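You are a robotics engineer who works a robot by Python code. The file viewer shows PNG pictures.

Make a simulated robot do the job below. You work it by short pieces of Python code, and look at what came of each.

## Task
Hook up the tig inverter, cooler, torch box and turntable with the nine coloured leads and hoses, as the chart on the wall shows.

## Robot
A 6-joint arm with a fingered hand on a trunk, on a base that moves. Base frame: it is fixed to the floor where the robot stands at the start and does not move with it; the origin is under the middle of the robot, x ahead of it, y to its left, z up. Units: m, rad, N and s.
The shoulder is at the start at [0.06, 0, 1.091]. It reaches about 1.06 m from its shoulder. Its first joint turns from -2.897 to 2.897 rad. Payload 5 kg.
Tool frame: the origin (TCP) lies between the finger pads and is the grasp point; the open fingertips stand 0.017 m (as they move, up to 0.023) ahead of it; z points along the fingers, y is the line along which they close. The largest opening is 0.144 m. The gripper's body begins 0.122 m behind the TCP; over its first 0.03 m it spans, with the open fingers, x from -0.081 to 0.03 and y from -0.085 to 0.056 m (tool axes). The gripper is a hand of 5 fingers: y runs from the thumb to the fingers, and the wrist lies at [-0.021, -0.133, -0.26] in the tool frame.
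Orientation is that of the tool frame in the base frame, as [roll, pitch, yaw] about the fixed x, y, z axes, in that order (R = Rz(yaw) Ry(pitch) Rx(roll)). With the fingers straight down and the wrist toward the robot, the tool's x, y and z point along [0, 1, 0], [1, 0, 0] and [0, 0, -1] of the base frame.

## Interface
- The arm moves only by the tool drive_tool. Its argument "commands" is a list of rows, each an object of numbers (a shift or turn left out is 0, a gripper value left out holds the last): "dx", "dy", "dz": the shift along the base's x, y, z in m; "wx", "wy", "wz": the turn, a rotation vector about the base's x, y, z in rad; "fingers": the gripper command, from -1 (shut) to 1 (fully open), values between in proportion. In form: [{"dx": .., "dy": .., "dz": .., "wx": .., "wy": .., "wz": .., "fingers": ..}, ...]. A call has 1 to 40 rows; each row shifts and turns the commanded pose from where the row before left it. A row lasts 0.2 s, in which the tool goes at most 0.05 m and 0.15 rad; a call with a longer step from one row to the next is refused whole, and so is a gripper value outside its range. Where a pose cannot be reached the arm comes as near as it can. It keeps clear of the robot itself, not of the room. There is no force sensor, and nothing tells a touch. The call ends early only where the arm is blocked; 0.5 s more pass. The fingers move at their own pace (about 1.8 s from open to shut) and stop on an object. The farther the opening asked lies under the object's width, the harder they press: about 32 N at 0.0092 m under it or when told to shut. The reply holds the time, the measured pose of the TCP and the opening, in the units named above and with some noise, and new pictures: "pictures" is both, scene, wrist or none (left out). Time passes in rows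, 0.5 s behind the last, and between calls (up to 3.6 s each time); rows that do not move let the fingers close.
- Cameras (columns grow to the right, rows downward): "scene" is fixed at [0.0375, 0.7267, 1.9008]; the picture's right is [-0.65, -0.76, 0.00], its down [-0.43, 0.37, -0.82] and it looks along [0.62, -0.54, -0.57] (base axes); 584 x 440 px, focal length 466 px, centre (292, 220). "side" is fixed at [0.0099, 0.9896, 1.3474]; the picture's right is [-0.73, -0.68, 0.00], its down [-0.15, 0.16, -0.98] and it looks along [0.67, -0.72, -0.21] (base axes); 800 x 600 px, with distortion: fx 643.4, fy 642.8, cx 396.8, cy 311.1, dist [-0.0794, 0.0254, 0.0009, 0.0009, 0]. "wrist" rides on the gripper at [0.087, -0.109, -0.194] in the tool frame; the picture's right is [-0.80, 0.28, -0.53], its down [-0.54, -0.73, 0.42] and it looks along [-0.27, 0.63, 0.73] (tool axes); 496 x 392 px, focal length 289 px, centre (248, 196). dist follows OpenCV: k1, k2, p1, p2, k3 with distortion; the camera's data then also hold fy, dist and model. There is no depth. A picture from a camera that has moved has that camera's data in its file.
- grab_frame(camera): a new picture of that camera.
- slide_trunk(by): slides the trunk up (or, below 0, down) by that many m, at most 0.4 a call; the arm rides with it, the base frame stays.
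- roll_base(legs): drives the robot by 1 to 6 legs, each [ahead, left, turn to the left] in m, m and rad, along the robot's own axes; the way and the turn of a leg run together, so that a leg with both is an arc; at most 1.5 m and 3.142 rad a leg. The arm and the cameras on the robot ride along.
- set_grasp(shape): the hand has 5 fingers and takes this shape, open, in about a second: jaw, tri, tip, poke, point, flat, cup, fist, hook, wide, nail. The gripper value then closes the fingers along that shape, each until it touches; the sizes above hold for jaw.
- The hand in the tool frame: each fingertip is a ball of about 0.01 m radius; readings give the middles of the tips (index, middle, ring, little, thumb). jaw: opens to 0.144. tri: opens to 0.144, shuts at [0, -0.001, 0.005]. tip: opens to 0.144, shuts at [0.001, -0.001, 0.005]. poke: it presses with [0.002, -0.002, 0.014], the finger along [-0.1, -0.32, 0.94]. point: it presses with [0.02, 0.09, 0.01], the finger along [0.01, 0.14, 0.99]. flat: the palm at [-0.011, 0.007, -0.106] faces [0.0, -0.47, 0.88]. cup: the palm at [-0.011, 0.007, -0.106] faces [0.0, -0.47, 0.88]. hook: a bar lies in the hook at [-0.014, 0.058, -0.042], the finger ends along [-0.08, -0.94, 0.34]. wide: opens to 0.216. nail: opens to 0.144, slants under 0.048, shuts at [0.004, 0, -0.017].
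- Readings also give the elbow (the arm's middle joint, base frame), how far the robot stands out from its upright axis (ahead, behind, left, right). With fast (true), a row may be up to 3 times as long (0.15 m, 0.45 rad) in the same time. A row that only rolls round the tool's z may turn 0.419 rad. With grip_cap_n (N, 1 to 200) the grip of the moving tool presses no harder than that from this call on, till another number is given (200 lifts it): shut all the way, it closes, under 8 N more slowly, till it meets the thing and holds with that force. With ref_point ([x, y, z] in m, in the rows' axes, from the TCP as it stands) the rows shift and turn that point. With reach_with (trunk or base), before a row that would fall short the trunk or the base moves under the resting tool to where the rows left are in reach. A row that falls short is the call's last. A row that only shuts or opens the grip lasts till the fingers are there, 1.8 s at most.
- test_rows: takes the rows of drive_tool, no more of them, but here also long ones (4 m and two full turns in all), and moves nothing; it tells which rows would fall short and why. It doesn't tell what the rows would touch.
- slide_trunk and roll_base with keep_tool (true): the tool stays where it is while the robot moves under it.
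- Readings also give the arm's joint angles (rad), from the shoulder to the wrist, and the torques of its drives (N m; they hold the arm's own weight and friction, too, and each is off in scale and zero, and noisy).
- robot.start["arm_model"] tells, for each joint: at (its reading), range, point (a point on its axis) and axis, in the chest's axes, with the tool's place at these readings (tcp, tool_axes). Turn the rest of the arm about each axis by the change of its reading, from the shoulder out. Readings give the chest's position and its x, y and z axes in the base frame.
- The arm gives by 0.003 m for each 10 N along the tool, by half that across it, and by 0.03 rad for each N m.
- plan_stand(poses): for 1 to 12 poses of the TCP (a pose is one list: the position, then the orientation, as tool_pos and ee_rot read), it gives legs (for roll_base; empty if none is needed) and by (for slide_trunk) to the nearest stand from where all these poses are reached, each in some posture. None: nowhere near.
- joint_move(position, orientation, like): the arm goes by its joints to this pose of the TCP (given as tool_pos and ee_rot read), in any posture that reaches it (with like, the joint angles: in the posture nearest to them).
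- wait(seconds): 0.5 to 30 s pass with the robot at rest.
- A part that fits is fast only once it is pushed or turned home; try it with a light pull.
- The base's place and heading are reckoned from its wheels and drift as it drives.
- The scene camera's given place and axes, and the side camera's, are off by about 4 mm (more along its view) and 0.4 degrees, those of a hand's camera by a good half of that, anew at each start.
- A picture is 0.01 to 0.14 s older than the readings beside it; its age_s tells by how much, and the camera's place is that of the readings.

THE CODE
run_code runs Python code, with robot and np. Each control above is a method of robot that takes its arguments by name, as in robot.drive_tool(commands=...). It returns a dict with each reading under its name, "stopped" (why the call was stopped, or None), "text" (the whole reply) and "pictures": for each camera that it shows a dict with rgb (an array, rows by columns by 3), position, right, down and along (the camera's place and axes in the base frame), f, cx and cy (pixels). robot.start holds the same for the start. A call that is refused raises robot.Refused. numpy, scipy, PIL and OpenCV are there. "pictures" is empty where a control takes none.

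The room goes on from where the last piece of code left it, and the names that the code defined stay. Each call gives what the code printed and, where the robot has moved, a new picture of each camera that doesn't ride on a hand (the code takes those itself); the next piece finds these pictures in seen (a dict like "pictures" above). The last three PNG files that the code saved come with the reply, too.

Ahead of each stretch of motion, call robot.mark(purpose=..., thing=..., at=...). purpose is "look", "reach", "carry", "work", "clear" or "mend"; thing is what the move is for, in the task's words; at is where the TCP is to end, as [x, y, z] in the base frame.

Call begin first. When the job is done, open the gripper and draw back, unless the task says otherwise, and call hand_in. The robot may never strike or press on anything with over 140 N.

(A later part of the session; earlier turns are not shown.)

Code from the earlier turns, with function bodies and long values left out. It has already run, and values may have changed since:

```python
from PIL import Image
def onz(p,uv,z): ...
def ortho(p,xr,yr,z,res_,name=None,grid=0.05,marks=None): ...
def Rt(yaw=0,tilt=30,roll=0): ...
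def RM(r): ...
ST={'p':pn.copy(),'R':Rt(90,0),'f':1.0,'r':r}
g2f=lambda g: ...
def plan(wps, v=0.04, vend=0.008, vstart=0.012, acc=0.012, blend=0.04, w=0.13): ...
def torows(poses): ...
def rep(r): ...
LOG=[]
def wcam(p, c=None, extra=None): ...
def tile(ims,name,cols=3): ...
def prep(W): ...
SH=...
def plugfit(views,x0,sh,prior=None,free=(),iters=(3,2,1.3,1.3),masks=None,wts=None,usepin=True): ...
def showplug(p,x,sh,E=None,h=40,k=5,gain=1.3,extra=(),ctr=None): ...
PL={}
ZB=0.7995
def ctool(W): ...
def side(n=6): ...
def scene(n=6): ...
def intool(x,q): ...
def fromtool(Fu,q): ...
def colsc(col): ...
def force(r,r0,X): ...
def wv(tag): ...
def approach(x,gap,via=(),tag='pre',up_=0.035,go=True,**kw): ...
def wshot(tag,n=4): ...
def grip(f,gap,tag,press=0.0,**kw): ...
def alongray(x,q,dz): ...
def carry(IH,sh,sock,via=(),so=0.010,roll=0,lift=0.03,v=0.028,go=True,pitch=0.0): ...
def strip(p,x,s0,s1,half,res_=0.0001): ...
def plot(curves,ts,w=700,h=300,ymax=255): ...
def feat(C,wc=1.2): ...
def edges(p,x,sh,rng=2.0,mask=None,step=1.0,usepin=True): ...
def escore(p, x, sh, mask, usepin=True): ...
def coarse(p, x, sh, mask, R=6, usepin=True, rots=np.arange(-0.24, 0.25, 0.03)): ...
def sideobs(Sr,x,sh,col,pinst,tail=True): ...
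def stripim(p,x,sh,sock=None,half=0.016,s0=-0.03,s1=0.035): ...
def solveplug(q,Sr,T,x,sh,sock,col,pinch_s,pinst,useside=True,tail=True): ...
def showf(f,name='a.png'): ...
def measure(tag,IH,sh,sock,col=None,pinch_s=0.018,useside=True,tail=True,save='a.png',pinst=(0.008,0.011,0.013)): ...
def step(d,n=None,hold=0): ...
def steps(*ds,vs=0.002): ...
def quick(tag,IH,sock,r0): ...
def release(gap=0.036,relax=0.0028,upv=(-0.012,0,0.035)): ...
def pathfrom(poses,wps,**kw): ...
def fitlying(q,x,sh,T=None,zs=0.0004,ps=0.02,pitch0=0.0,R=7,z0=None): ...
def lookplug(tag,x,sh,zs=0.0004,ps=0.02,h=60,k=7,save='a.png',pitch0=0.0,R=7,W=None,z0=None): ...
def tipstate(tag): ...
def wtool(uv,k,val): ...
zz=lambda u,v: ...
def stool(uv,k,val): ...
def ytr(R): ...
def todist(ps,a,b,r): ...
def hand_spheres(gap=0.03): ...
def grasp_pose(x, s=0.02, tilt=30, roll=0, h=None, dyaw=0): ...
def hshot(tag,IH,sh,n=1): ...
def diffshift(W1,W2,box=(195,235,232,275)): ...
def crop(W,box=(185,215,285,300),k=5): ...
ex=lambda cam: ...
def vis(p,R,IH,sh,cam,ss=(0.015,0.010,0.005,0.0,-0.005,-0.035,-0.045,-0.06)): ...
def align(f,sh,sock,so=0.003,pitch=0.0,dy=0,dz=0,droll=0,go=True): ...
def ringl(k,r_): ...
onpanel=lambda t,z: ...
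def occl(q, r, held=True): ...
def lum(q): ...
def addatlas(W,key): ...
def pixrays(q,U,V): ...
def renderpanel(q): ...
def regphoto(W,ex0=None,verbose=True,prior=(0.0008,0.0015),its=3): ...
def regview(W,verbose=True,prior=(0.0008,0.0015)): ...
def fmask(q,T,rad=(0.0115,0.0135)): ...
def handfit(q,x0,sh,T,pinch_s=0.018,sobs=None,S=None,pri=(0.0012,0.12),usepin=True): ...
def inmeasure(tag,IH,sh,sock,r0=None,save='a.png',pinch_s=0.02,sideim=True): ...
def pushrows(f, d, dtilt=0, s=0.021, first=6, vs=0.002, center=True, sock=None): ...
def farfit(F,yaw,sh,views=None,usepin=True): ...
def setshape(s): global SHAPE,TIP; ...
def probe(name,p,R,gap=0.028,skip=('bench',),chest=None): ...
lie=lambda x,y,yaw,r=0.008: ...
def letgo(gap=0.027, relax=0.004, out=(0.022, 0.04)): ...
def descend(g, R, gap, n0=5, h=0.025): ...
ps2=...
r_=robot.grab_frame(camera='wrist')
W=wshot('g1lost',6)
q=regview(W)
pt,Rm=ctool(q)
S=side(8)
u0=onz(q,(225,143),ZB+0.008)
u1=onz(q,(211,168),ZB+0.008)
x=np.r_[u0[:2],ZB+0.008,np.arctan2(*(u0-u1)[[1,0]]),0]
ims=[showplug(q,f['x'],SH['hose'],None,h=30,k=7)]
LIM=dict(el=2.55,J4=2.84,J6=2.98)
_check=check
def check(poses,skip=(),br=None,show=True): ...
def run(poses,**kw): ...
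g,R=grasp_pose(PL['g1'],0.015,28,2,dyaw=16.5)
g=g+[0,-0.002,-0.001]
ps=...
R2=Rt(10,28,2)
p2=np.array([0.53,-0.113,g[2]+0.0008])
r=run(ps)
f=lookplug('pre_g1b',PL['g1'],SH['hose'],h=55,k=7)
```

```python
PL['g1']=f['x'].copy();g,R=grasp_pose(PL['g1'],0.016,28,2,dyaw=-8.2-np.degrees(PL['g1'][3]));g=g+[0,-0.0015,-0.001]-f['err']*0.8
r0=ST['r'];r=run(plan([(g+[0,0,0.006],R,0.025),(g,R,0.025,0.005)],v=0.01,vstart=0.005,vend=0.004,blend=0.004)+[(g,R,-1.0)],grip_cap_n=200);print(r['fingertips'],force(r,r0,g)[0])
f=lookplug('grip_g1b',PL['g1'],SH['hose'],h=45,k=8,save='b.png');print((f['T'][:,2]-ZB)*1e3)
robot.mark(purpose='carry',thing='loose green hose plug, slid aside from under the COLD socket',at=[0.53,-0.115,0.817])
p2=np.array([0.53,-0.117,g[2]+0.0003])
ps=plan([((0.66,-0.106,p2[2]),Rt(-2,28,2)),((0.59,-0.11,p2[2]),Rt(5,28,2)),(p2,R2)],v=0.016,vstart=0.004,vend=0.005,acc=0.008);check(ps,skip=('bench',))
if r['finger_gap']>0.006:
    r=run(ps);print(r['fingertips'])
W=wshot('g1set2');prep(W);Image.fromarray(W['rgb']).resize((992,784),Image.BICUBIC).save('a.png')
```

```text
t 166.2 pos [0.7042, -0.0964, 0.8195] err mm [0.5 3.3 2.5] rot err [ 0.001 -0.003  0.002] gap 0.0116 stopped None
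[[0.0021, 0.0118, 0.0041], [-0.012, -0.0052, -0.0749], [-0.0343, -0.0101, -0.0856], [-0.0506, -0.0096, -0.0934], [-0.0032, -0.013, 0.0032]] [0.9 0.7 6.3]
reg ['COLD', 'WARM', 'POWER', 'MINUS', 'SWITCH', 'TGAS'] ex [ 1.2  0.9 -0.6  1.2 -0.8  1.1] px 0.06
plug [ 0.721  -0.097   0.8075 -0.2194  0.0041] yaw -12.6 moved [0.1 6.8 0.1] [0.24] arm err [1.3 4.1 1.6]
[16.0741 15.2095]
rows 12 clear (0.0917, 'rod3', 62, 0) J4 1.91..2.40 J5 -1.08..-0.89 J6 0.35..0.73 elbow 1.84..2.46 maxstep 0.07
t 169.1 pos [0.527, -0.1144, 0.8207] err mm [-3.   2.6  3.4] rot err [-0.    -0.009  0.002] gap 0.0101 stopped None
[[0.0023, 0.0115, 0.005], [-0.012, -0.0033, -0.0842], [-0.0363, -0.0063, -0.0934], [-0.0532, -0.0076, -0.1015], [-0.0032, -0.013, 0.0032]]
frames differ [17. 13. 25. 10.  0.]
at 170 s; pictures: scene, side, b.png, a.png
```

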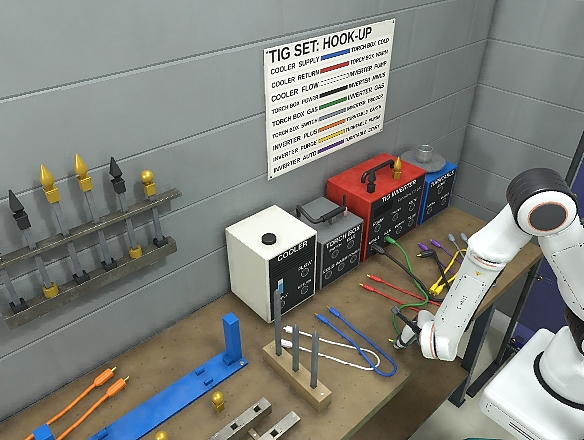

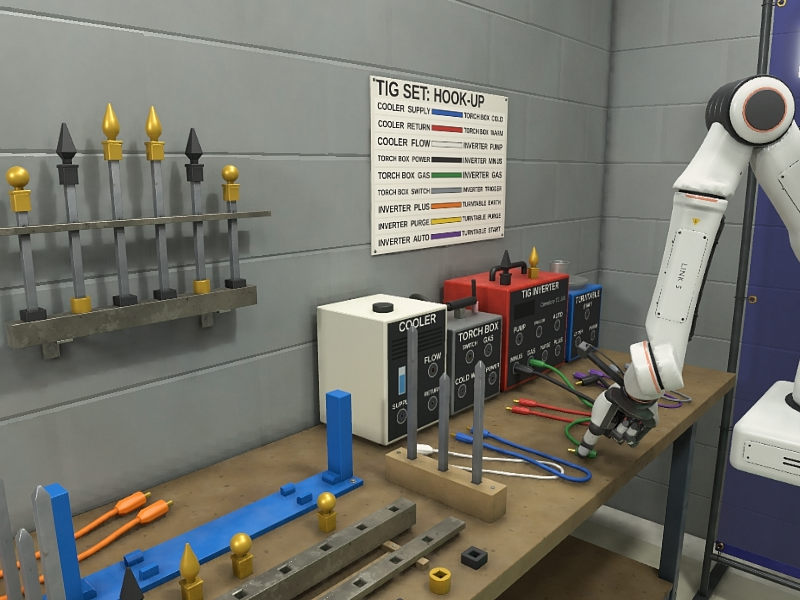

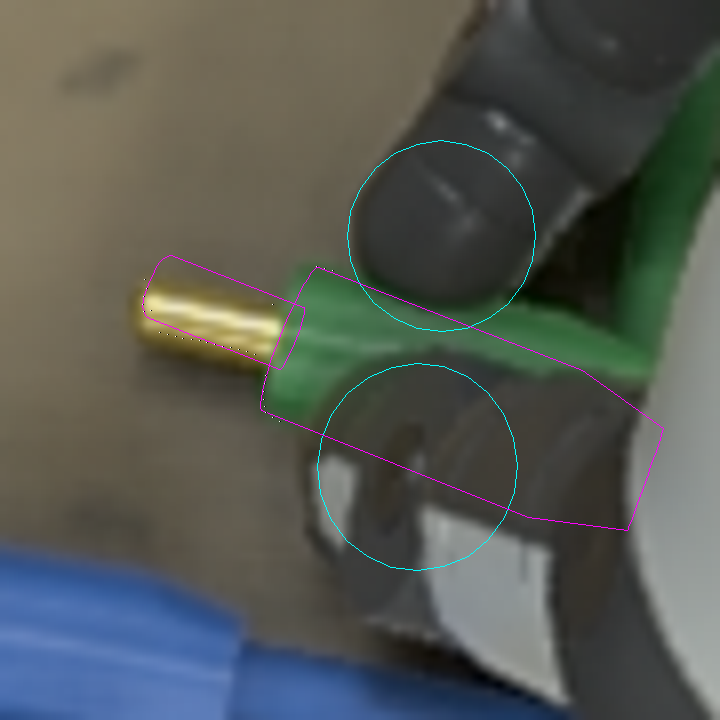

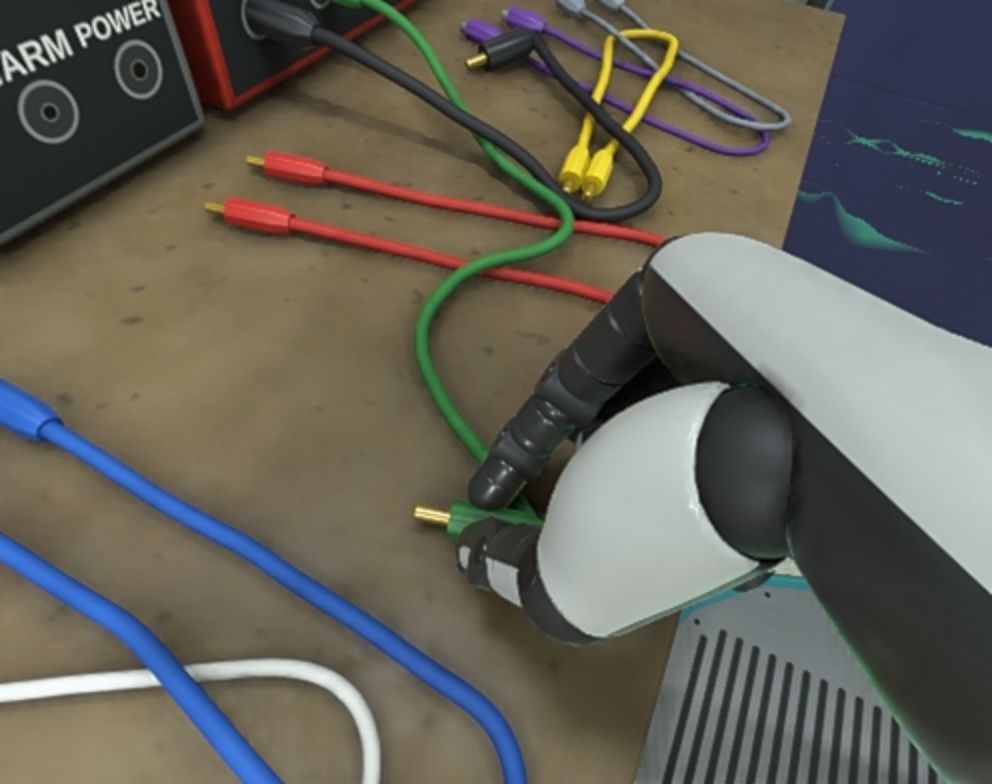

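```python
for x_,y_,yaw in[(0.53,-0.105,30),(0.545,-0.10,35),(0.55,-0.10,45),(0.56,-0.10,45)]:
    probe('tip',np.array([x_,y_,0.817]),Rt(yaw,28,2))
    setshape('nail');probe('nail',*grasp_pose(lie(x_+0.015,y_+0.015,yaw+5),0.022,27,0));setshape('tip')
q=regview(LOG[-1]);ortho(q,(0.44,0.72),(-0.35,0.02),ZB+0.005,0.0005,'a.png')
```

```text
tip [ 0.53  -0.105  0.817] [30. 28.  2.] J1 0.47 el 2.58 J4 1.36 J5 -0.84 J6 0.86 (0.2115, 'rod3', 64) | J1 0.47 el 2.58 J4 -2.22 J5 0.84 J6 -2.72 (0.2115, 'rod3', 64)
nail [ 0.53  -0.099  0.798] [35. 27.  0.] J1 0.56 el 2.57 J4 1.26 J5 -0.90 J6 0.92 (0.2084, 'rod3', 64) | J1 0.56 el 2.57 J4 -2.36 J5 0.90 J6 -2.69 (0.2084, 'rod3', 64)
tip [ 0.545 -0.1    0.817] [35. 28.  2.] J1 0.48 el 2.57 J4 1.21 J5 -0.82 J6 0.85 (0.2097, 'rod3', 64) | J1 0.48 el 2.57 J4 -2.36 J5 0.82 J6 -2.72 (0.2097, 'rod3', 64)
nail [ 0.546 -0.096  0.798] [40. 27.  0.] J1 0.56 el 2.56 J4 1.10 J5 -0.89 J6 0.91 (0.2078, 'rod3', 64) | J1 0.56 el 2.56 J4 -2.51 J5 0.89 J6 -2.70 (0.2078, 'rod3', 64)
tip [ 0.55  -0.1    0.817] [45. 28.  2.] J1 0.47 el 2.60 J4 0.88 J5 -0.82 J6 0.90 (0.2263, 'rod3', 64) | J1 0.47 el 2.60 J4 -2.69 J5 0.82 J6 -2.67 (0.2263, 'rod3', 64)
nail [ 0.553 -0.098  0.798] [50. 27.  0.] J1 0.56 el 2.58 J4 0.78 J5 -0.90 J6 0.94 (0.2271, 'rod3', 64) | J1 0.56 el 2.58 J4 -2.83 J5 0.90 J6 -2.68 (0.2271, 'rod3', 64)
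tip [ 0.56  -0.1    0.817] [45. 28.  2.] J1 0.48 el 2.58 J4 0.87 J5 -0.80 J6 0.88 (0.2225, 'rod3', 64) | J1 0.48 el 2.58 J4 -2.68 J5 0.80 J6 -2.68 (0.2225, 'rod3', 64)
nail [ 0.563 -0.098  0.798] [50. 27.  0.] J1 0.56 el 2.56 J4 0.77 J5 -0.88 J6 0.92 (0.2231, 'rod3', 64) | J1 0.56 el 2.56 J4 -2.83 J5 0.88 J6 -2.69 (0.2231, 'rod3', 64)
reg ['WARM', 'POWER'] ex [ 0.3  0.4  0.3  0.1 -0.5  0.6] px 0.01
at 170 s; pictures: a.png
```

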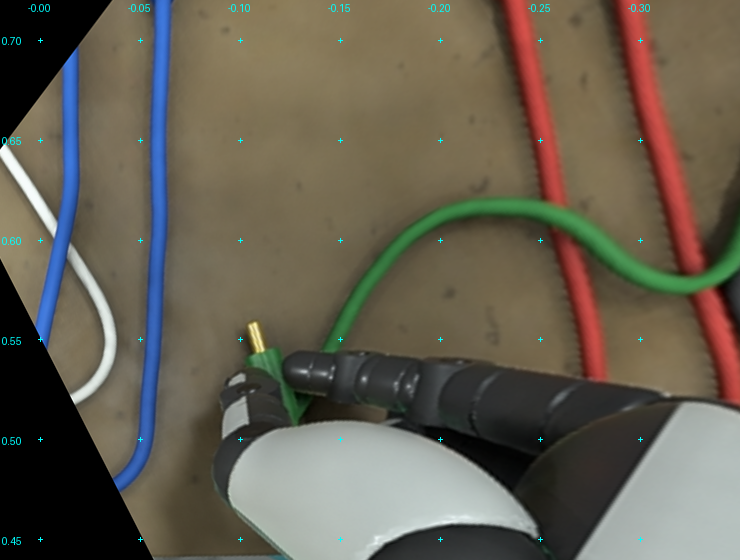

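```python
p2=np.array([0.537,-0.099,ST['p'][2]-0.001]);R2=Rt(24,28,2)
ps=plan([(p2,R2)],v=0.01,vstart=0.004,vend=0.004,w=0.08)+[(p2,R2,g2f(0.028))];check(ps,skip=('bench',))
r=run(ps)
PL['w2']=np.r_[0.7865,0.099,ZB+0.01,np.radians(27),0]
g,R=grasp_pose(PL['w2'],0.018,28,3,dyaw=17)
ps=plan([(p2+[0.002,0.002,0.025],R2,0.03,0.015),((0.62,-0.01,0.875),Rt(33,28,3),0.034),(g+[-0.015,-0.012,0.05],R,0.034),(g+[-0.004,-0.004,0.028],R,0.034,0.012)],v=0.04,vstart=0.006,vend=0.005)
check(ps+[(g,R,g2f(0.034))],skip=('bench',))
robot.mark(purpose='reach',thing='white lead plug lying under the SUPPLY socket',at=g.round(3).tolist())
r=run(ps)
f=lookplug('pre_w2',PL['w2'],SH['sig'],h=55,k=7)
Image.fromarray(f['W']['rgb']).resize((992,784),Image.BICUBIC).save('b.png')
```

```text
rows 5 clear (0.1923, 'rod3', 64, 1) J4 1.56..1.84 J5 -0.87..-0.84 J6 0.74..0.79 elbow 2.47..2.52 maxstep 0.10
t 173.3 pos [0.5352, -0.0953, 0.8177] err mm [-1.8  3.7  1.4] rot err [-0.003 -0.001 -0.001] gap 0.0299 stopped None
rows 14 clear (0.0223, 'rod1', 64, 13) J4 1.60..1.81 J5 -0.83..-0.58 J6 -0.14..0.74 elbow 1.72..2.52 maxstep 0.12
t 176.4 pos [0.763, 0.0865, 0.8433] err mm [-1.6  1.8 -1.9] rot err [0.    0.003 0.003] gap 0.0347 stopped None
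reg ['SUPPLY', 'RETURN', 'WARM', 'POWER', 'FLOW', 'SWITCH', 'TGAS'] ex [ 0.1  0.9 -0.6  0.4  0.1 -0.8] px 0.08
plug [0.7874 0.0999 0.8094 0.5208 0.0093] yaw 29.8 moved [ 0.9  0.9 -0.1] [0.28] arm err [-1.   1.4 -2.1]
at 176 s; pictures: scene, side, a.png, b.png
```

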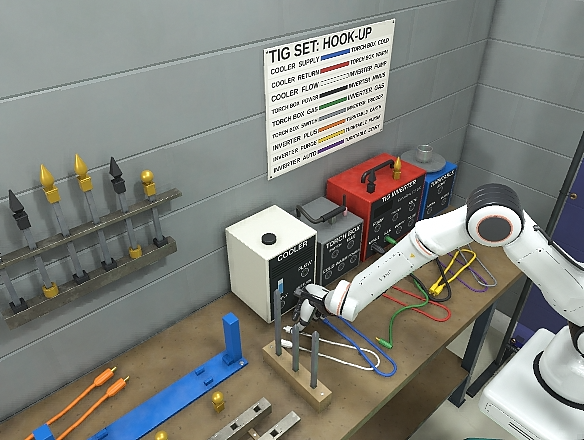

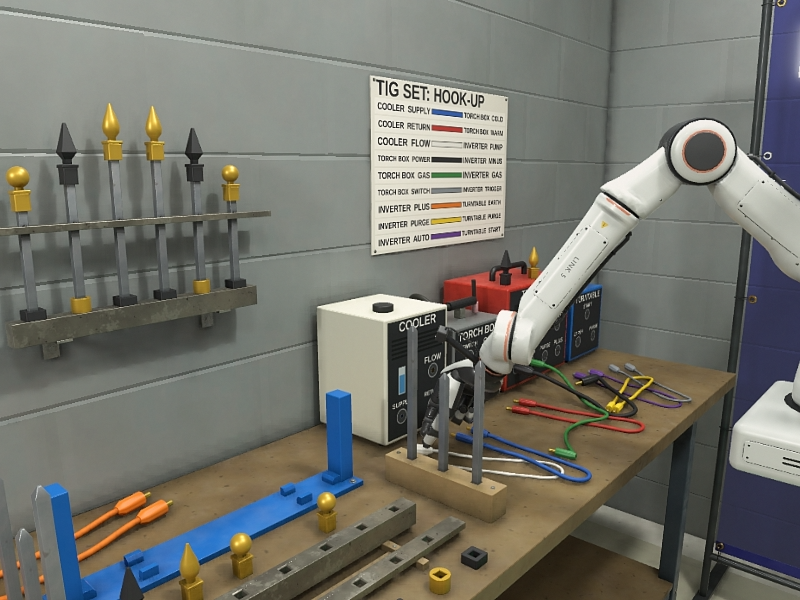

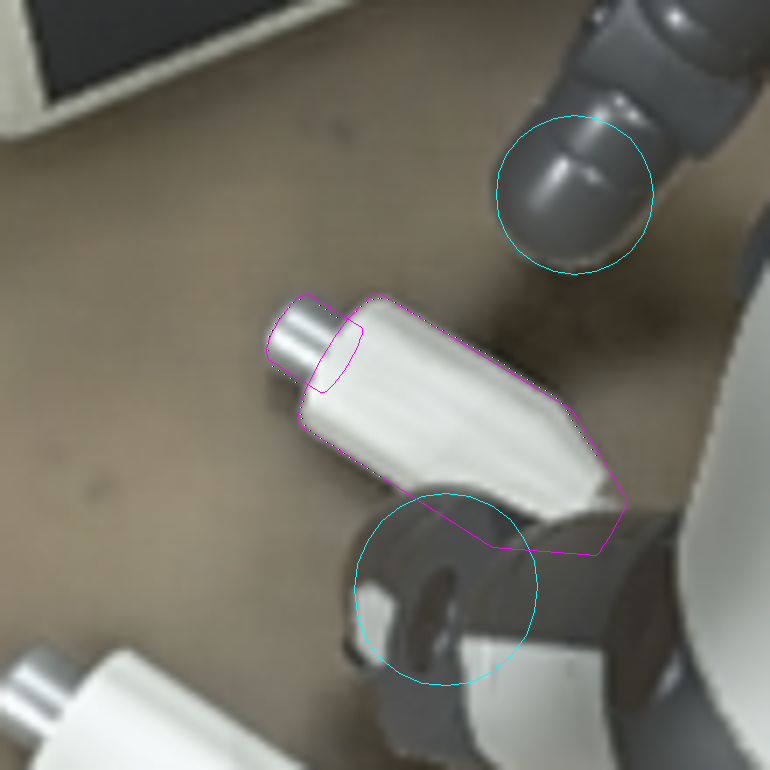

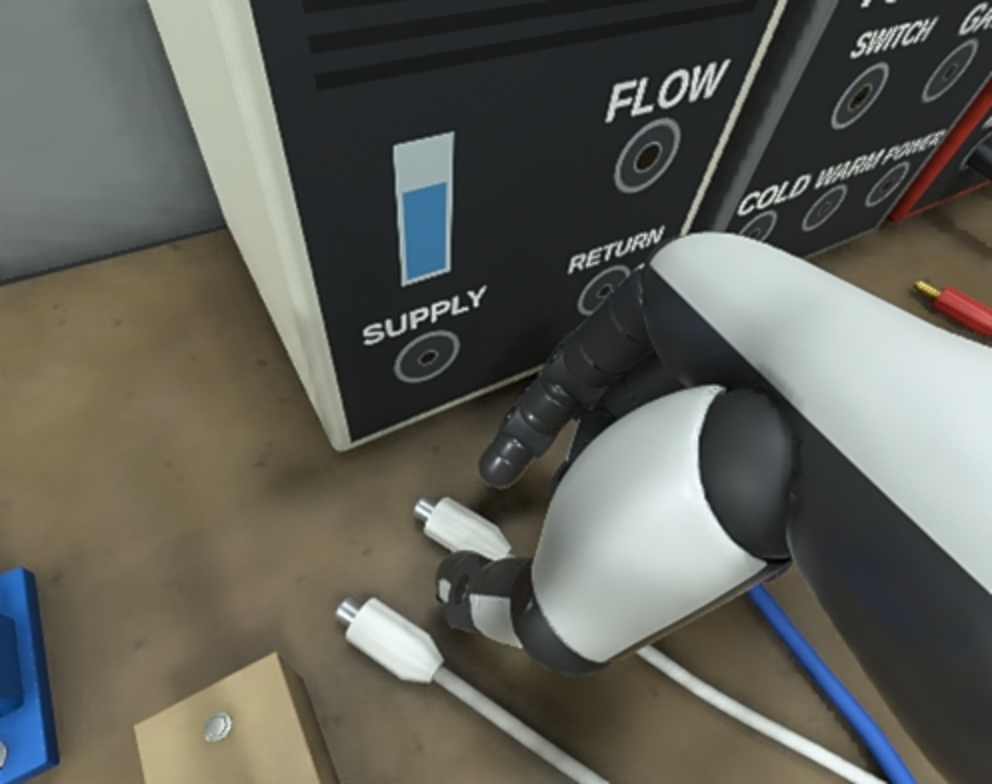

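```python
q=f['q'];m=fmask(q,f['T'])
u0=onz(q,(178,307),ZB+0.01);u1=onz(q,(218,335),ZB+0.01);xw1=np.r_[u0[:2],ZB+0.01,np.arctan2(*(u0-u1)[[1,0]]),0]
sg=dict(SH['sig'],lb=0.038,rt=0.0055)
g1_=fitlying(q,xw1,sg,R=5);ims=[]
for x_,mm in[(g1_['x'],None),(f['x'],m)]:
    g_=plugfit([q],x_,sg,prior=lambda z:[(z[2]-ZB-0.0098)/0.0002,z[4]/0.004],free=('rp','lp','rb','lc','lb','rt'),masks=[mm],iters=(2,1.5,1,1));print(g_['x'],{k:round(float(v)*1e3,1) for k,v in g_['sh'].items()});ims.append(showplug(q,g_['x'],g_['sh'],g_['Es'][0],h=38,k=9))
    if mm is None:PL['w1']=g_['x']
tile(ims,'c.png',2)
PL['w2']=f['x'].copy();g,R=grasp_pose(PL['w2'],0.017,28,3,dyaw=44-np.degrees(PL['w2'][3]));g=g-f['err']*0.6-[0,0,0.0003]
r0=ST['r'];r=run(plan([(g+[0,0,0.01],R,0.034),(g,R,0.034,0.005)],v=0.012,vstart=0.005,vend=0.004,blend=0.006)+[(g,R,-1.0)]);print(r['fingertips'],force(r,r0,g)[0])
f=lookplug('grip_w2',PL['w2'],sg,h=45,k=8,save='b.png');print((f['T'][:,2]-ZB)*1e3)
R2=Rt(105,28,3);p2=np.array([0.537,0.098,g[2]+0.002])
ps=plan([(g+[-0.008,-0.002,0.016],R,None,0.01),((0.69,0.092,g[2]+0.022),Rt(62,28,3)),((0.60,0.10,g[2]+0.022),Rt(88,28,3)),(p2+[0.008,0.001,0.012],R2),(p2,R2,None,0.008)],v=0.03,vstart=0.005,vend=0.004,blend=0.03);check(ps,skip=('bench',))
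```

```text
[ 0.7599  0.1475  0.8093  0.5206 -0.0003] {'rp': 3.7, 'lp': 9.6, 'rb': 9.7, 'lc': 28.8, 'lb': 38.9, 'rt': 4.4, 'gold': 0.0}
[ 0.7872  0.0999  0.8093  0.5462 -0.0003] {'rp': 5.1, 'lp': 9.2, 'rb': 9.7, 'lc': 28.2, 'lb': 37.1, 'rt': 4.0, 'gold': 0.0}
t 179.0 pos [0.7711, 0.0908, 0.8168] err mm [-0.3  2.2 -1.3] rot err [0.    0.001 0.002] gap 0.0161 stopped None
[[0.0034, 0.0144, 0.0052], [-0.0123, -0.0052, -0.0714], [-0.0362, -0.0098, -0.082], [-0.0514, -0.0101, -0.0917], [0.0, -0.0169, 0.0024]] [ 2.4  1.2 -0.7]
reg ['SUPPLY', 'RETURN', 'COLD', 'WARM', 'POWER', 'FLOW', 'SWITCH'] ex [-0.  -0.2 -0.9 -0.9  0.8 -0.1] px 0.11
plug [ 0.7849  0.1029  0.8094  0.697  -0.0019] yaw 39.9 moved [-2.5  3.  -0. ] [0.26] arm err [-0.6  1.9 -0.7]
[14.1729 16.6887]
rows 14 clear (0.0237, 'rod1', 64, 0) J4 -0.53..1.76 J5 -0.59..-0.40 J6 -0.07..1.19 elbow 1.74..2.33 maxstep 0.32
at 179 s; pictures: scene, side, c.png, b.png
```

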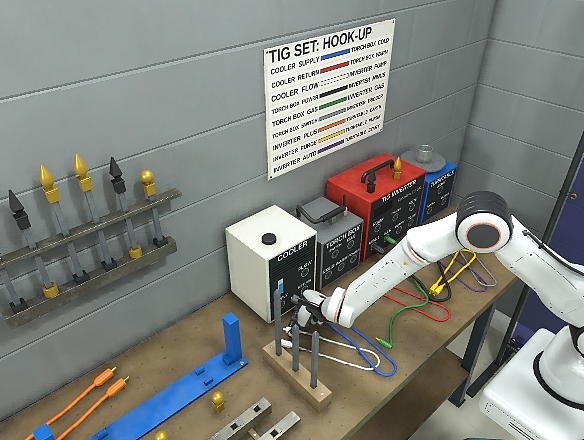

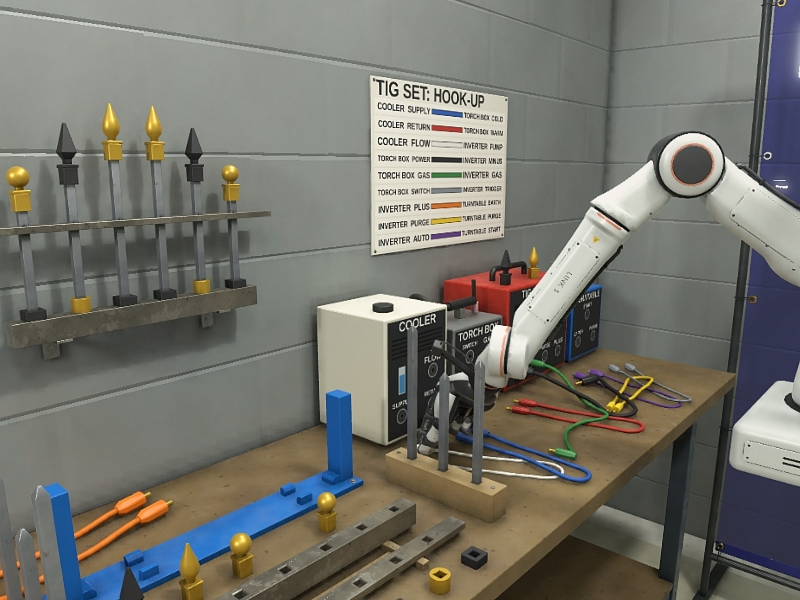

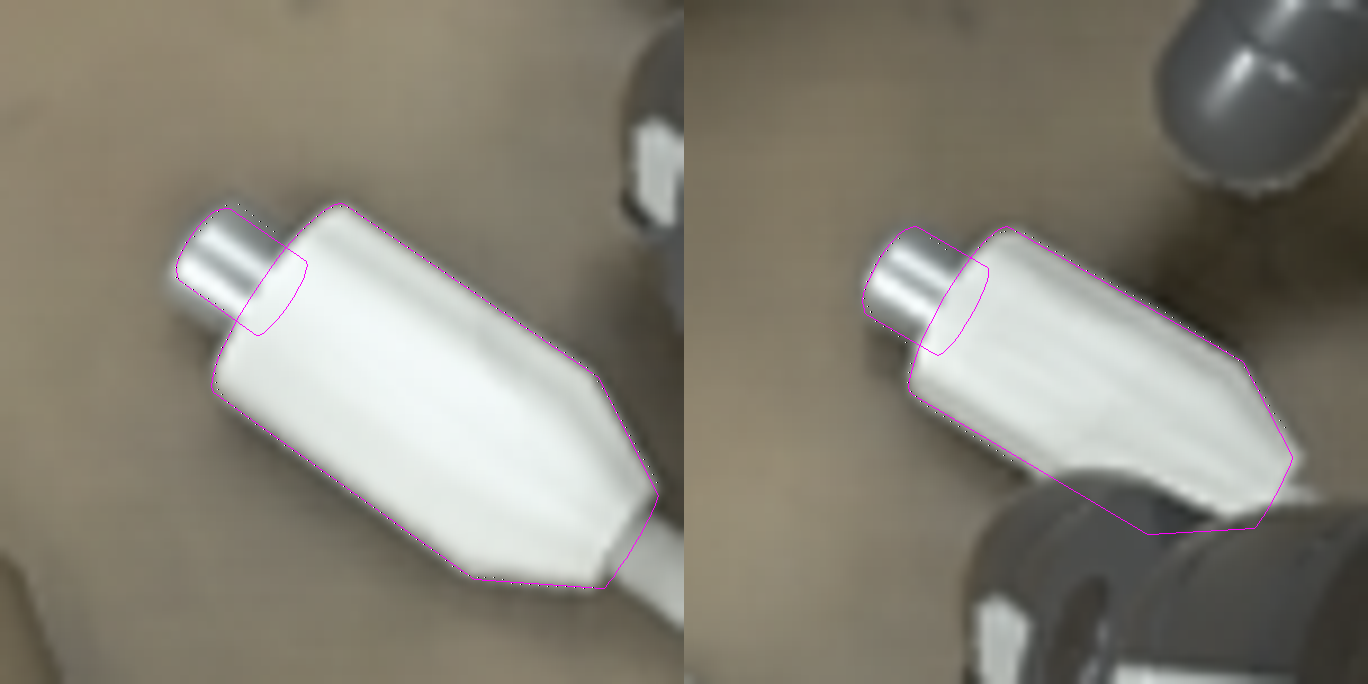

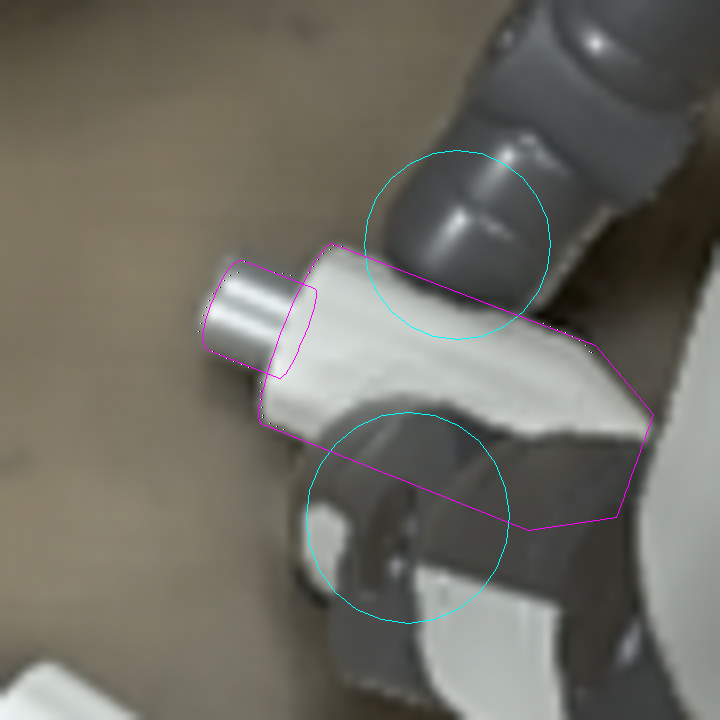

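```python
SH['sig']=dict(rp=0.0053,lp=0.0096,rb=0.0097,lc=0.0285,lb=0.038,rt=0.0045,gold=0)
robot.mark(purpose='carry',thing='white lead plug, laid aside from under the SUPPLY socket',at=p2.round(3).tolist())
ps=plan([(g+[-0.01,-0.002,0.01],R,None,0.01),((0.69,0.092,g[2]+0.014),Rt(62,28,3)),((0.60,0.10,g[2]+0.014),Rt(88,28,3)),(p2+[0.008,0.001,0.008],R2),(p2,R2,None,0.008)],v=0.03,vstart=0.006,vend=0.004,blend=0.03)
r=run(ps);print(r['fingertips'])
ps=[(p2,R2,g2f(0.034))];ps=pathfrom(ps,[(p2+[0,-0.004,0.025],R2,0.04,0.015),(p2+[0.02,-0.03,0.085],Rt(98,28,5),0.09)],v=0.03,vstart=0.008,vend=0.01)
robot.mark(purpose='clear',thing='white lead plug',at=ps[-1][0].round(3).tolist())
r=run(ps)
r=robot.set_grasp(shape='nail');ST['f']=1.0;setshape('nail');rep(r);print(r['joint angles'])
W=wshot('w2set');prep(W);q=regview(W);Image.fromarray(W['rgb']).resize((992,784),Image.BICUBIC).save('a.png')
```

```text
t 182.2 pos [0.5345, 0.1022, 0.8201] err mm [-2.5  4.2 -0. ] rot err [-0.003  0.005  0.003] gap 0.0 stopped None
[[0.0023, 0.0078, 0.005], [-0.0127, -0.0064, -0.0775], [-0.0344, -0.0088, -0.087], [-0.0506, -0.0089, -0.0962], [0.0001, -0.0057, 0.003]]
t 184.7 pos [0.5576, 0.0715, 0.9042] err mm [ 0.6  3.5 -0.9] rot err [-0.004  0.003 -0.002] gap 0.0833 stopped None
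t 185.7 pos [0.5577, 0.0715, 0.9038] err mm [ 0.7  3.5 -1.3] rot err [-0.002  0.003 -0.   ] gap 0.1295 stopped None
[-0.358, 0.29, 0.0, 2.358, -0.859, -0.353, 1.513]
reg ['SUPPLY', 'COLD', 'FLOW'] ex [ 0.2 -0.6 -1.3 -0.3  0.5 -0.7] px 0.04
at 186 s; pictures: scene, side, a.png
```

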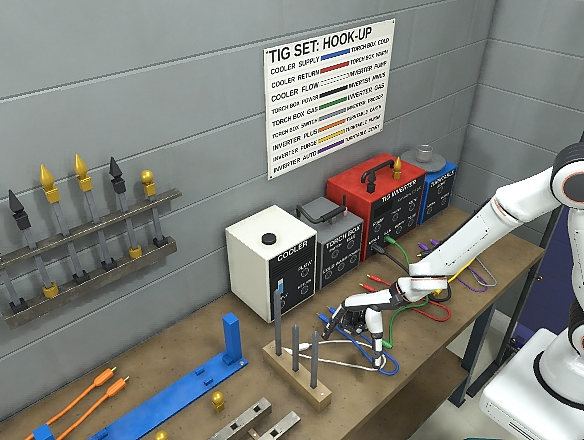

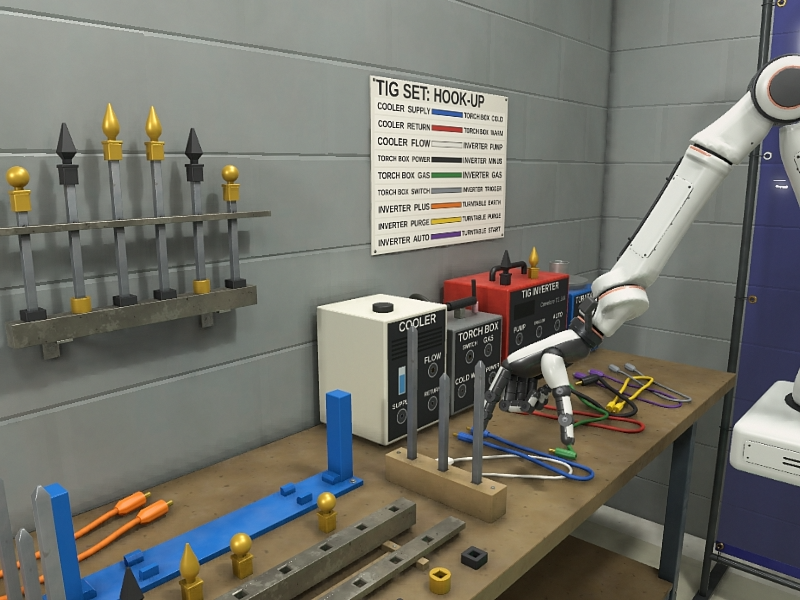

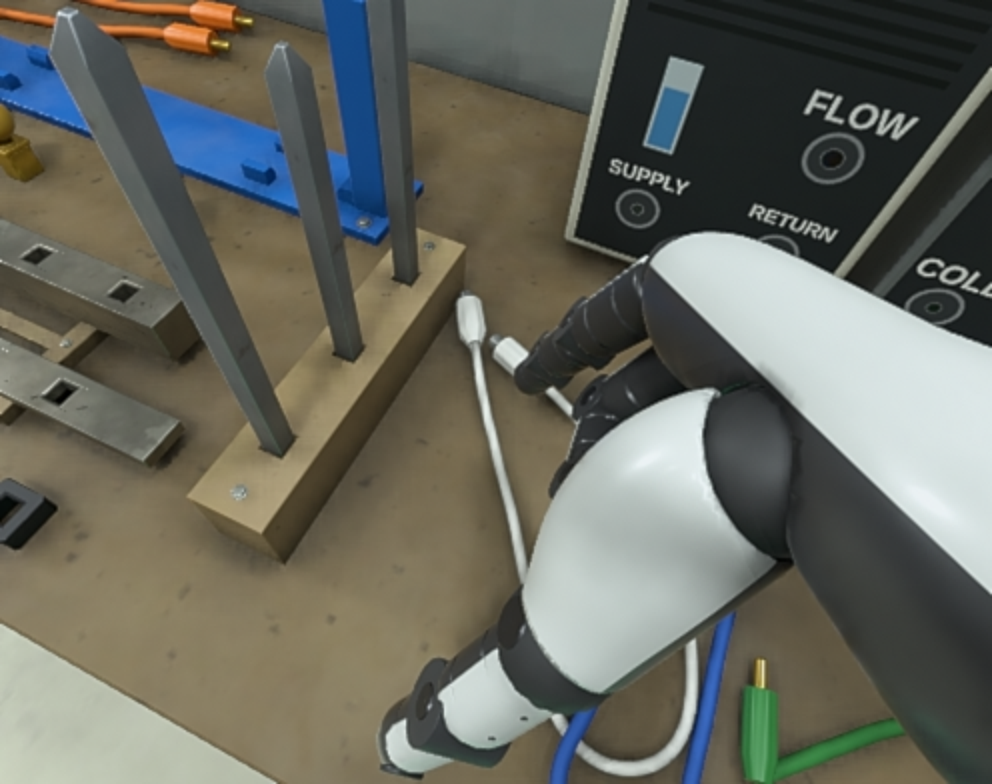

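```python
S=side(8);C=scene(8)
u0=onz(q,(250,172),ZB+0.01);u1=onz(q,(262,182),ZB+0.01);print(u0,u1)
x=np.r_[u0[:2],ZB+0.0097,np.arctan2(*(u0-u1)[[1,0]]),0]
m=lambda Q:np.linalg.norm(Q-[268,187],axis=1)<11
g_=plugfit([q,C],x,SH['sig'],prior=lambda z:[(z[2]-x[2])/0.0003,z[4]/0.005],masks=[m,None],iters=(3,2,1.3,1));print(g_['x'],np.degrees(g_['x'][3]));PL['w2']=g_['x']
g1_=fitlying(q,PL['w1'],SH['sig'],R=4);print(g1_['x'])
u0=onz(q,(380,345),ZB+0.008);u1=onz(q,(380,385),ZB+0.008);gg=fitlying(q,np.r_[u0[:2],ZB+0.008,np.arctan2(*(u0-u1)[[1,0]]),0],SH['hose']);print(gg['x'],np.degrees(gg['x'][3]));PL['g1']=gg['x']
tile([showplug(q,g_['x'],SH['sig'],None,h=30,k=9),showplug(C,g_['x'],SH['sig'],None,h=25,k=11)],'b.png',2)
tile([ortho(q,(0.44,0.85),(-0.15,0.25),ZB+0.005,0.0006),ortho(C,(0.44,0.85),(-0.15,0.25),ZB+0.005,0.0006)],'a.png',2)
```

```text
[0.7127 0.1296 0.8095] [0.7044 0.1075 0.8095]
[ 0.7113  0.1308  0.8092  1.2443 -0.0002] 71.29257834860962
[0.7501 0.1511 0.8093 0.5467 0.0005]
[ 0.5692 -0.0811  0.8076  0.1911 -0.0119] 10.947336059304076
at 191 s; pictures: b.png, a.png
```

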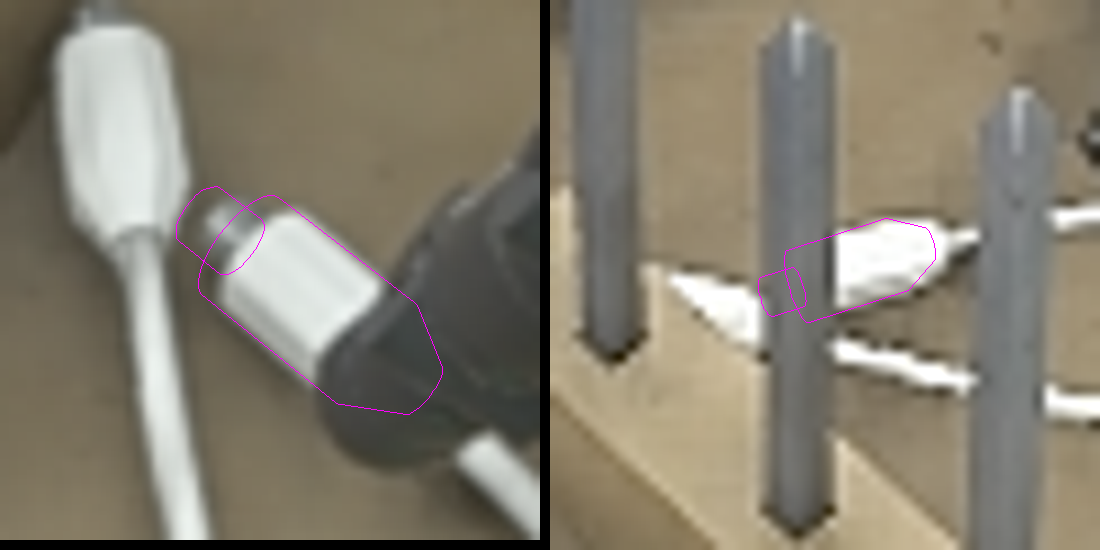

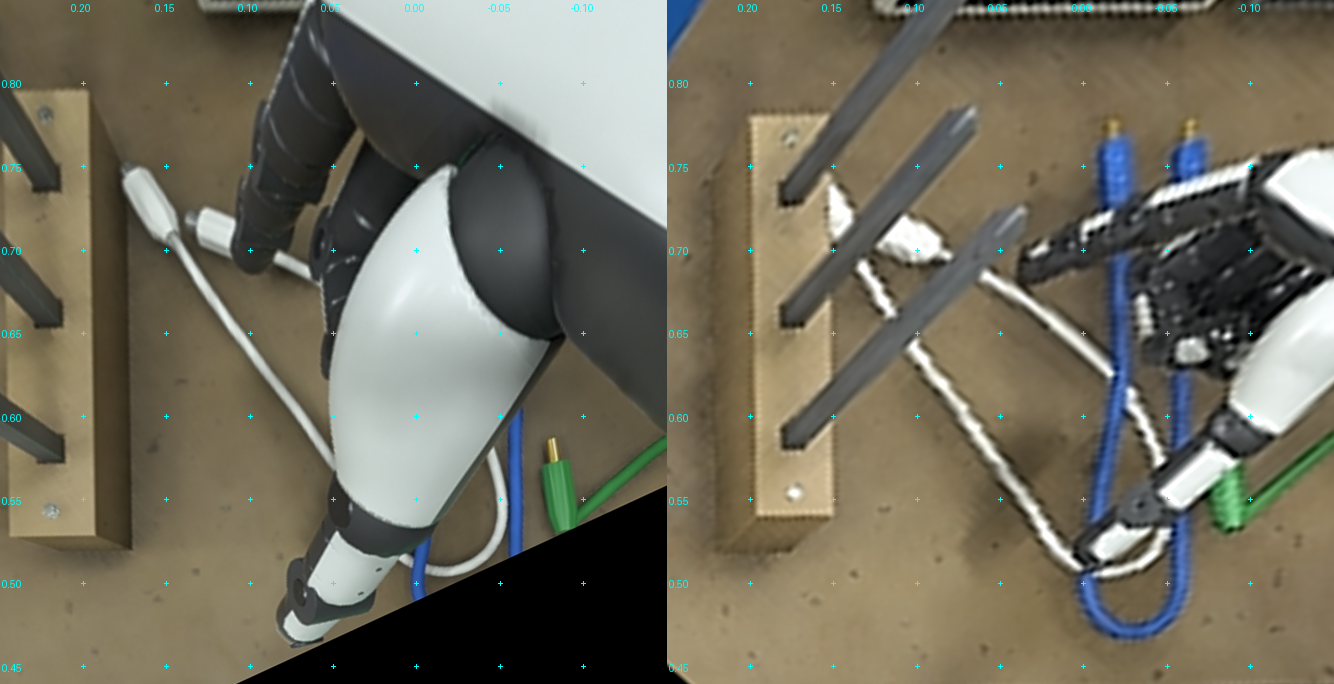

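```python
PL['w2']=np.r_[0.7105,0.1275,ZB+0.0097,np.radians(72),0]
g,R=grasp_pose(PL['w2'],0.02,26,3,h=0.015,dyaw=14)
def hover(g,R,gap,via=(),up=0.024,v=0.04,n0=0,vstart=0.008):
    back=-R[:,0]*[1,1,0];back/=np.linalg.norm(back)
    ps=plan(list(via)+[(g+back*0.008+[0,0,up+0.03],R,gap),(g+back*0.002+[0,0,up],R,gap,0.012)],v=v,vstart=vstart,vend=0.005)
    return [(p,R_,g2f(gap) if n0 else f_) for p,R_,f_ in ps]
ps=hover(g,R,0.031,v=0.025,n0=1);check(ps+[(g,R,g2f(0.031))],skip=('bench',))
robot.mark(purpose='mend',thing='white lead plug, gripped again after it slipped',at=g.round(3).tolist())
r=run(ps)
f=lookplug('pre_w2b',PL['w2'],SH['sig'],h=60,k=7)
```

```text
rows 11 clear (0.0526, 'block', 10, 10) J4 -0.82..-0.09 J5 -0.35..-0.21 J6 0.91..1.48 elbow 1.91..2.33 maxstep 0.12
t 193.7 pos [0.7026, 0.1121, 0.821] err mm [-0.   1.6 -2.4] rot err [-0.002  0.004  0.003] gap 0.0295 stopped None
reg ['SUPPLY', 'FLOW'] ex [ 0.3  0.8 -1.2  1.9  0.1  0.2] px 0.03
plug [ 0.7107  0.1266  0.8092  1.2092 -0.0125] yaw 69.3 moved [ 0.2 -0.9 -0. ] [0.24] arm err [-0.2  2.8 -1.4]
at 194 s; pictures: scene, side, a.png
```

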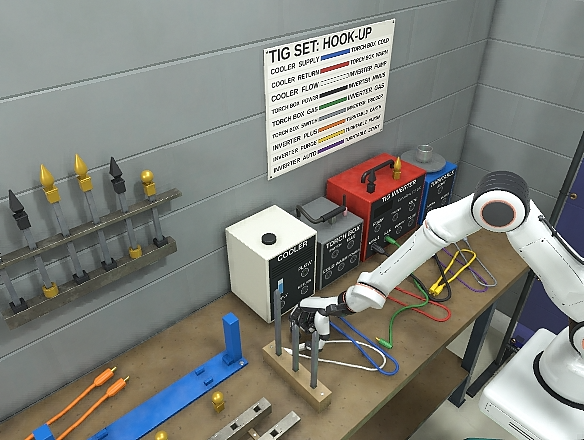

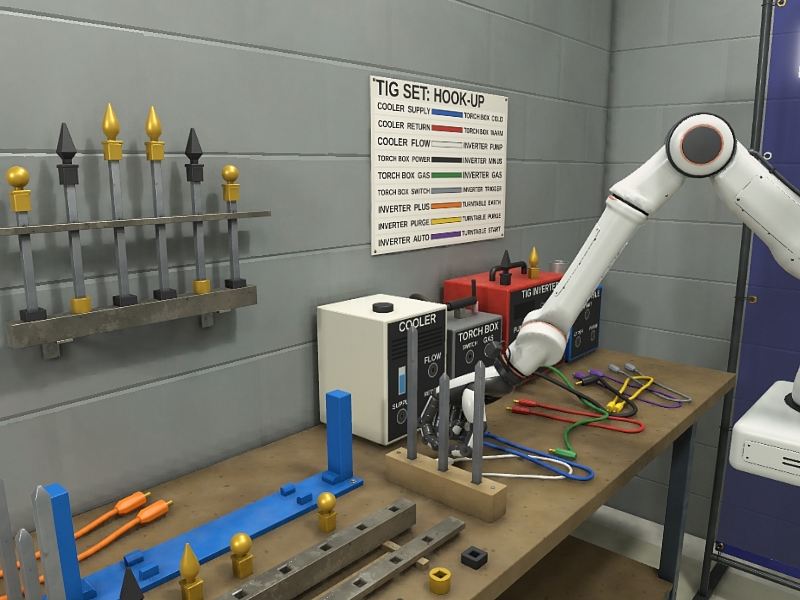

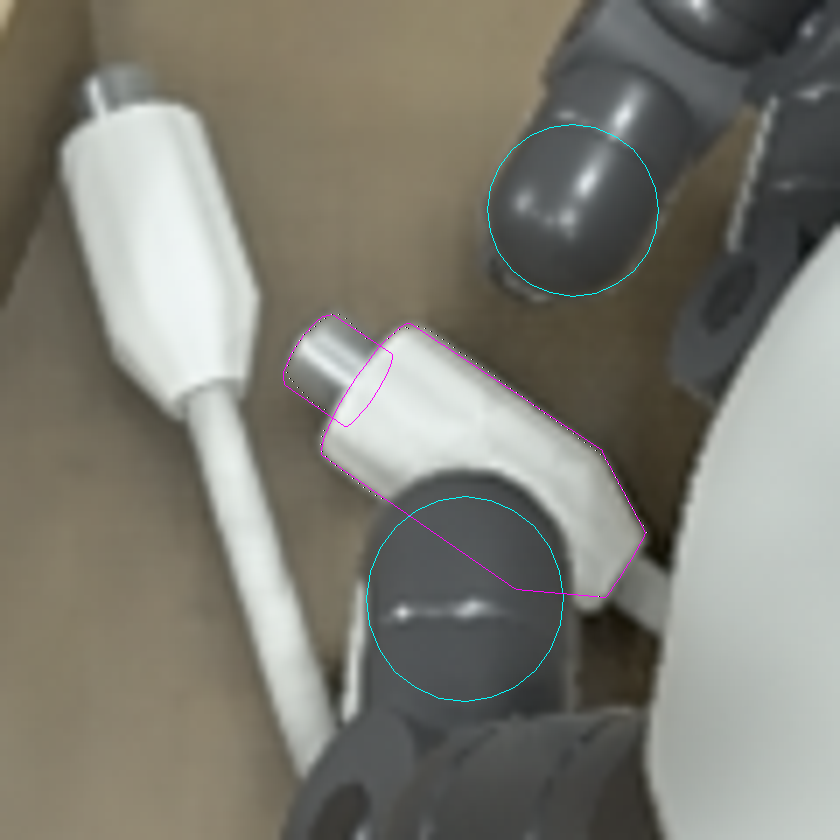

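```python
def nailgrip(f,gap,tag,s=0.022,tilt=27,roll=0,yaw=None,h=0.0125,off=(0,0,0),k=0.7):
    global r0
    x=f['x'];yaw=ytr(ST['R'])[0] if yaw is None else yaw
    g,R=grasp_pose(x,s,tilt,roll,h=h,dyaw=yaw-np.degrees(x[3]));g=g-f['err']*k-[0,0,0.0025]+off;r0=ST['r']
    ps=plan([(g+[0,0,0.010],R,gap),(g,R,gap,0.0045)],v=0.012,vstart=0.006,vend=0.003,blend=0.005)
    r=run(ps+[(g,R,-1.0)],grip_cap_n=5)
    print('tips',np.array(r['fingertips'])[[0,4]].tolist(),'force',force(r,r0,g)[0])
    f2=lookplug(tag,x,f['sh'],h=45,k=8,save=None,zs=0.0007,ps=0.015);print('tips over bench mm',((f2['T'][:,2]-ZB)*1e3).round(1));f2['IH']=intool(f2['x'],f2['q']);print('IH',(f2['IH'][0]*1e3).round(1),f2['IH'][1])
    f2['im'].save('a.png');return f2
f['sh']=SH['sig'];f=nailgrip(f,0.031,'grip_w2b',s=0.02,tilt=26,roll=3,h=0.0145)
```

```text
t 196.2 pos [0.7014, 0.1123, 0.795] err mm [-0.9  2.4 -2.4] rot err [-0.002  0.004  0.003] gap 0.0181 stopped None
tips [[0.0043, 0.0183, -0.0153], [0.0029, -0.0214, -0.0178]] force [0.8 0.6 0.3]
reg ['SUPPLY', 'RETURN'] ex [-0.   0.5 -0.4 -0.1  0.3  0.8] px 0.02
plug [ 0.7062  0.1273  0.8104  1.2839 -0.0184] yaw 73.6 moved [-4.5  0.7  1.2] [0.18] arm err [-0.7  2.7 -2.3]
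tips over bench mm [10.1 14. ]
IH [20.2  2.8 -7.4] [0.8746 0.221  0.4316]
at 196 s; pictures: scene, side, a.png
```

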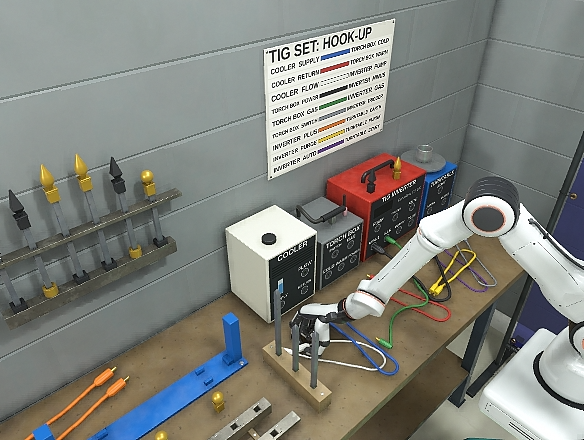

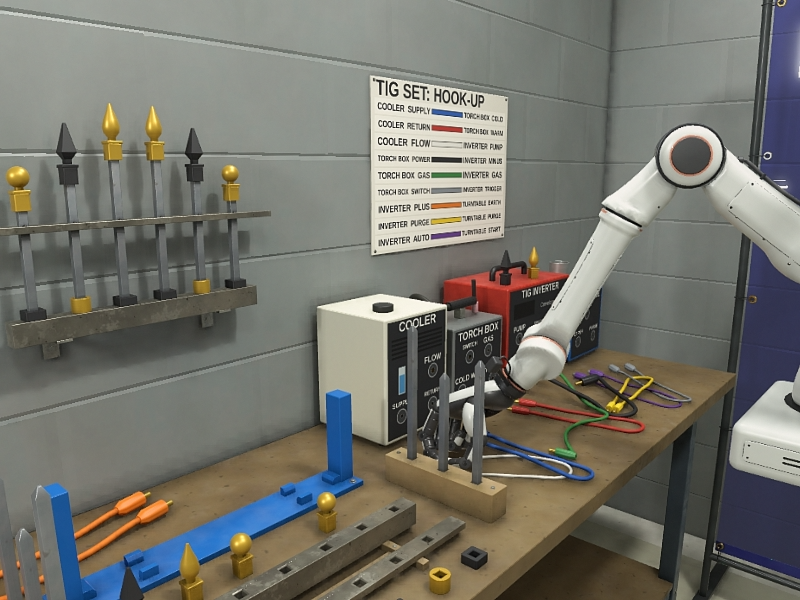

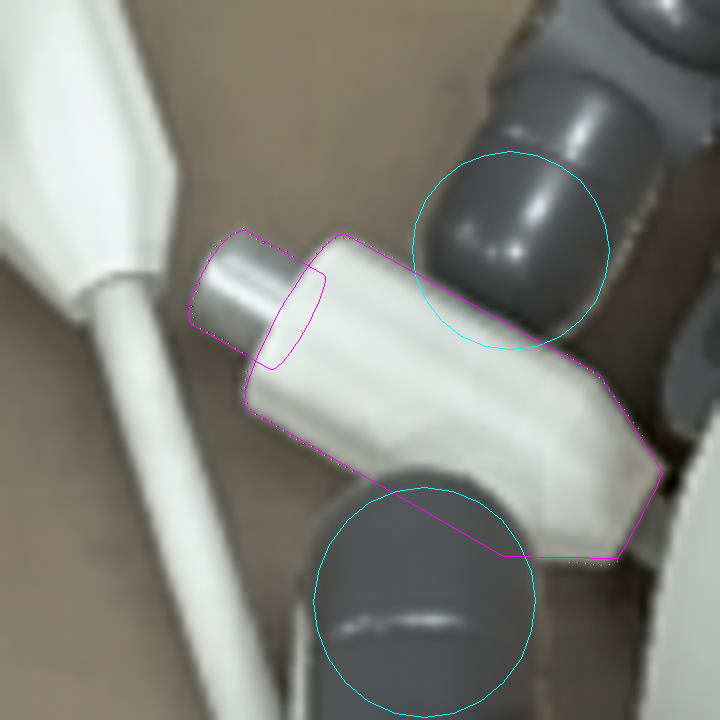

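```python
g=ST['p'].copy();R=ST['R'].copy();R2=Rt(112,26,3);p2=np.array([0.54,0.095,g[2]+0.002])
robot.mark(purpose='carry',thing='white lead plug, laid aside from under the SUPPLY socket',at=p2.round(3).tolist())
ps=plan([(g+[-0.004,-0.002,0.014],R,None,0.008),((0.62,0.108,g[2]+0.02),Rt(100,26,3)),(p2+[0.008,0.001,0.012],R2),(p2,R2,None,0.008)],v=0.03,vstart=0.006,vend=0.004,blend=0.03);check(ps,skip=('bench',))
r=run(ps,grip_cap_n=200);print(r['fingertips'],r['joint angles'])
f=lookplug('set_w2',fromtool(f['IH'],wcam(LOG[-1]))*[0,0,1,0,0]+np.r_[p2[:2]+[-0.002,0.015],0,np.radians(100),0],SH['sig'],h=60,k=6,R=10,z0=ZB+0.0105,zs=0.002)
```

```text
rows 11 clear (0.0567, 'block', 10, 0) J4 -0.71..-0.10 J5 -0.60..-0.29 J6 0.92..1.22 elbow 1.92..2.26 maxstep 0.13
t 198.9 pos [0.5393, 0.0961, 0.7973] err mm [-0.7  1.1 -2.1] rot err [0.005 0.001 0.   ] gap 0.01 stopped None
[[0.0048, 0.0149, -0.0156], [-0.0116, -0.0024, -0.0842], [-0.0361, -0.0052, -0.0933], [-0.053, -0.0075, -0.1009], [0.003, -0.0169, -0.018]] [-0.372, 0.62, 0.0, 2.257, -0.646, -0.604, 1.168]
reg ['SUPPLY'] ex [-0.1  0.1 -0.3  0.   0.4  0.1] px 0.0
photo reg n 4408 ex [ 0.2  0.1 -0.5 -0.8  0.3  0.4] corr 0.996
plug [ 0.5334  0.111   0.8115  1.9227 -0.017 ] yaw 110.2 moved [-4.6  1.   0.7] [0.16] arm err [-0.2  1.5 -0.9]
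at 199 s; pictures: scene, side, a.png
```

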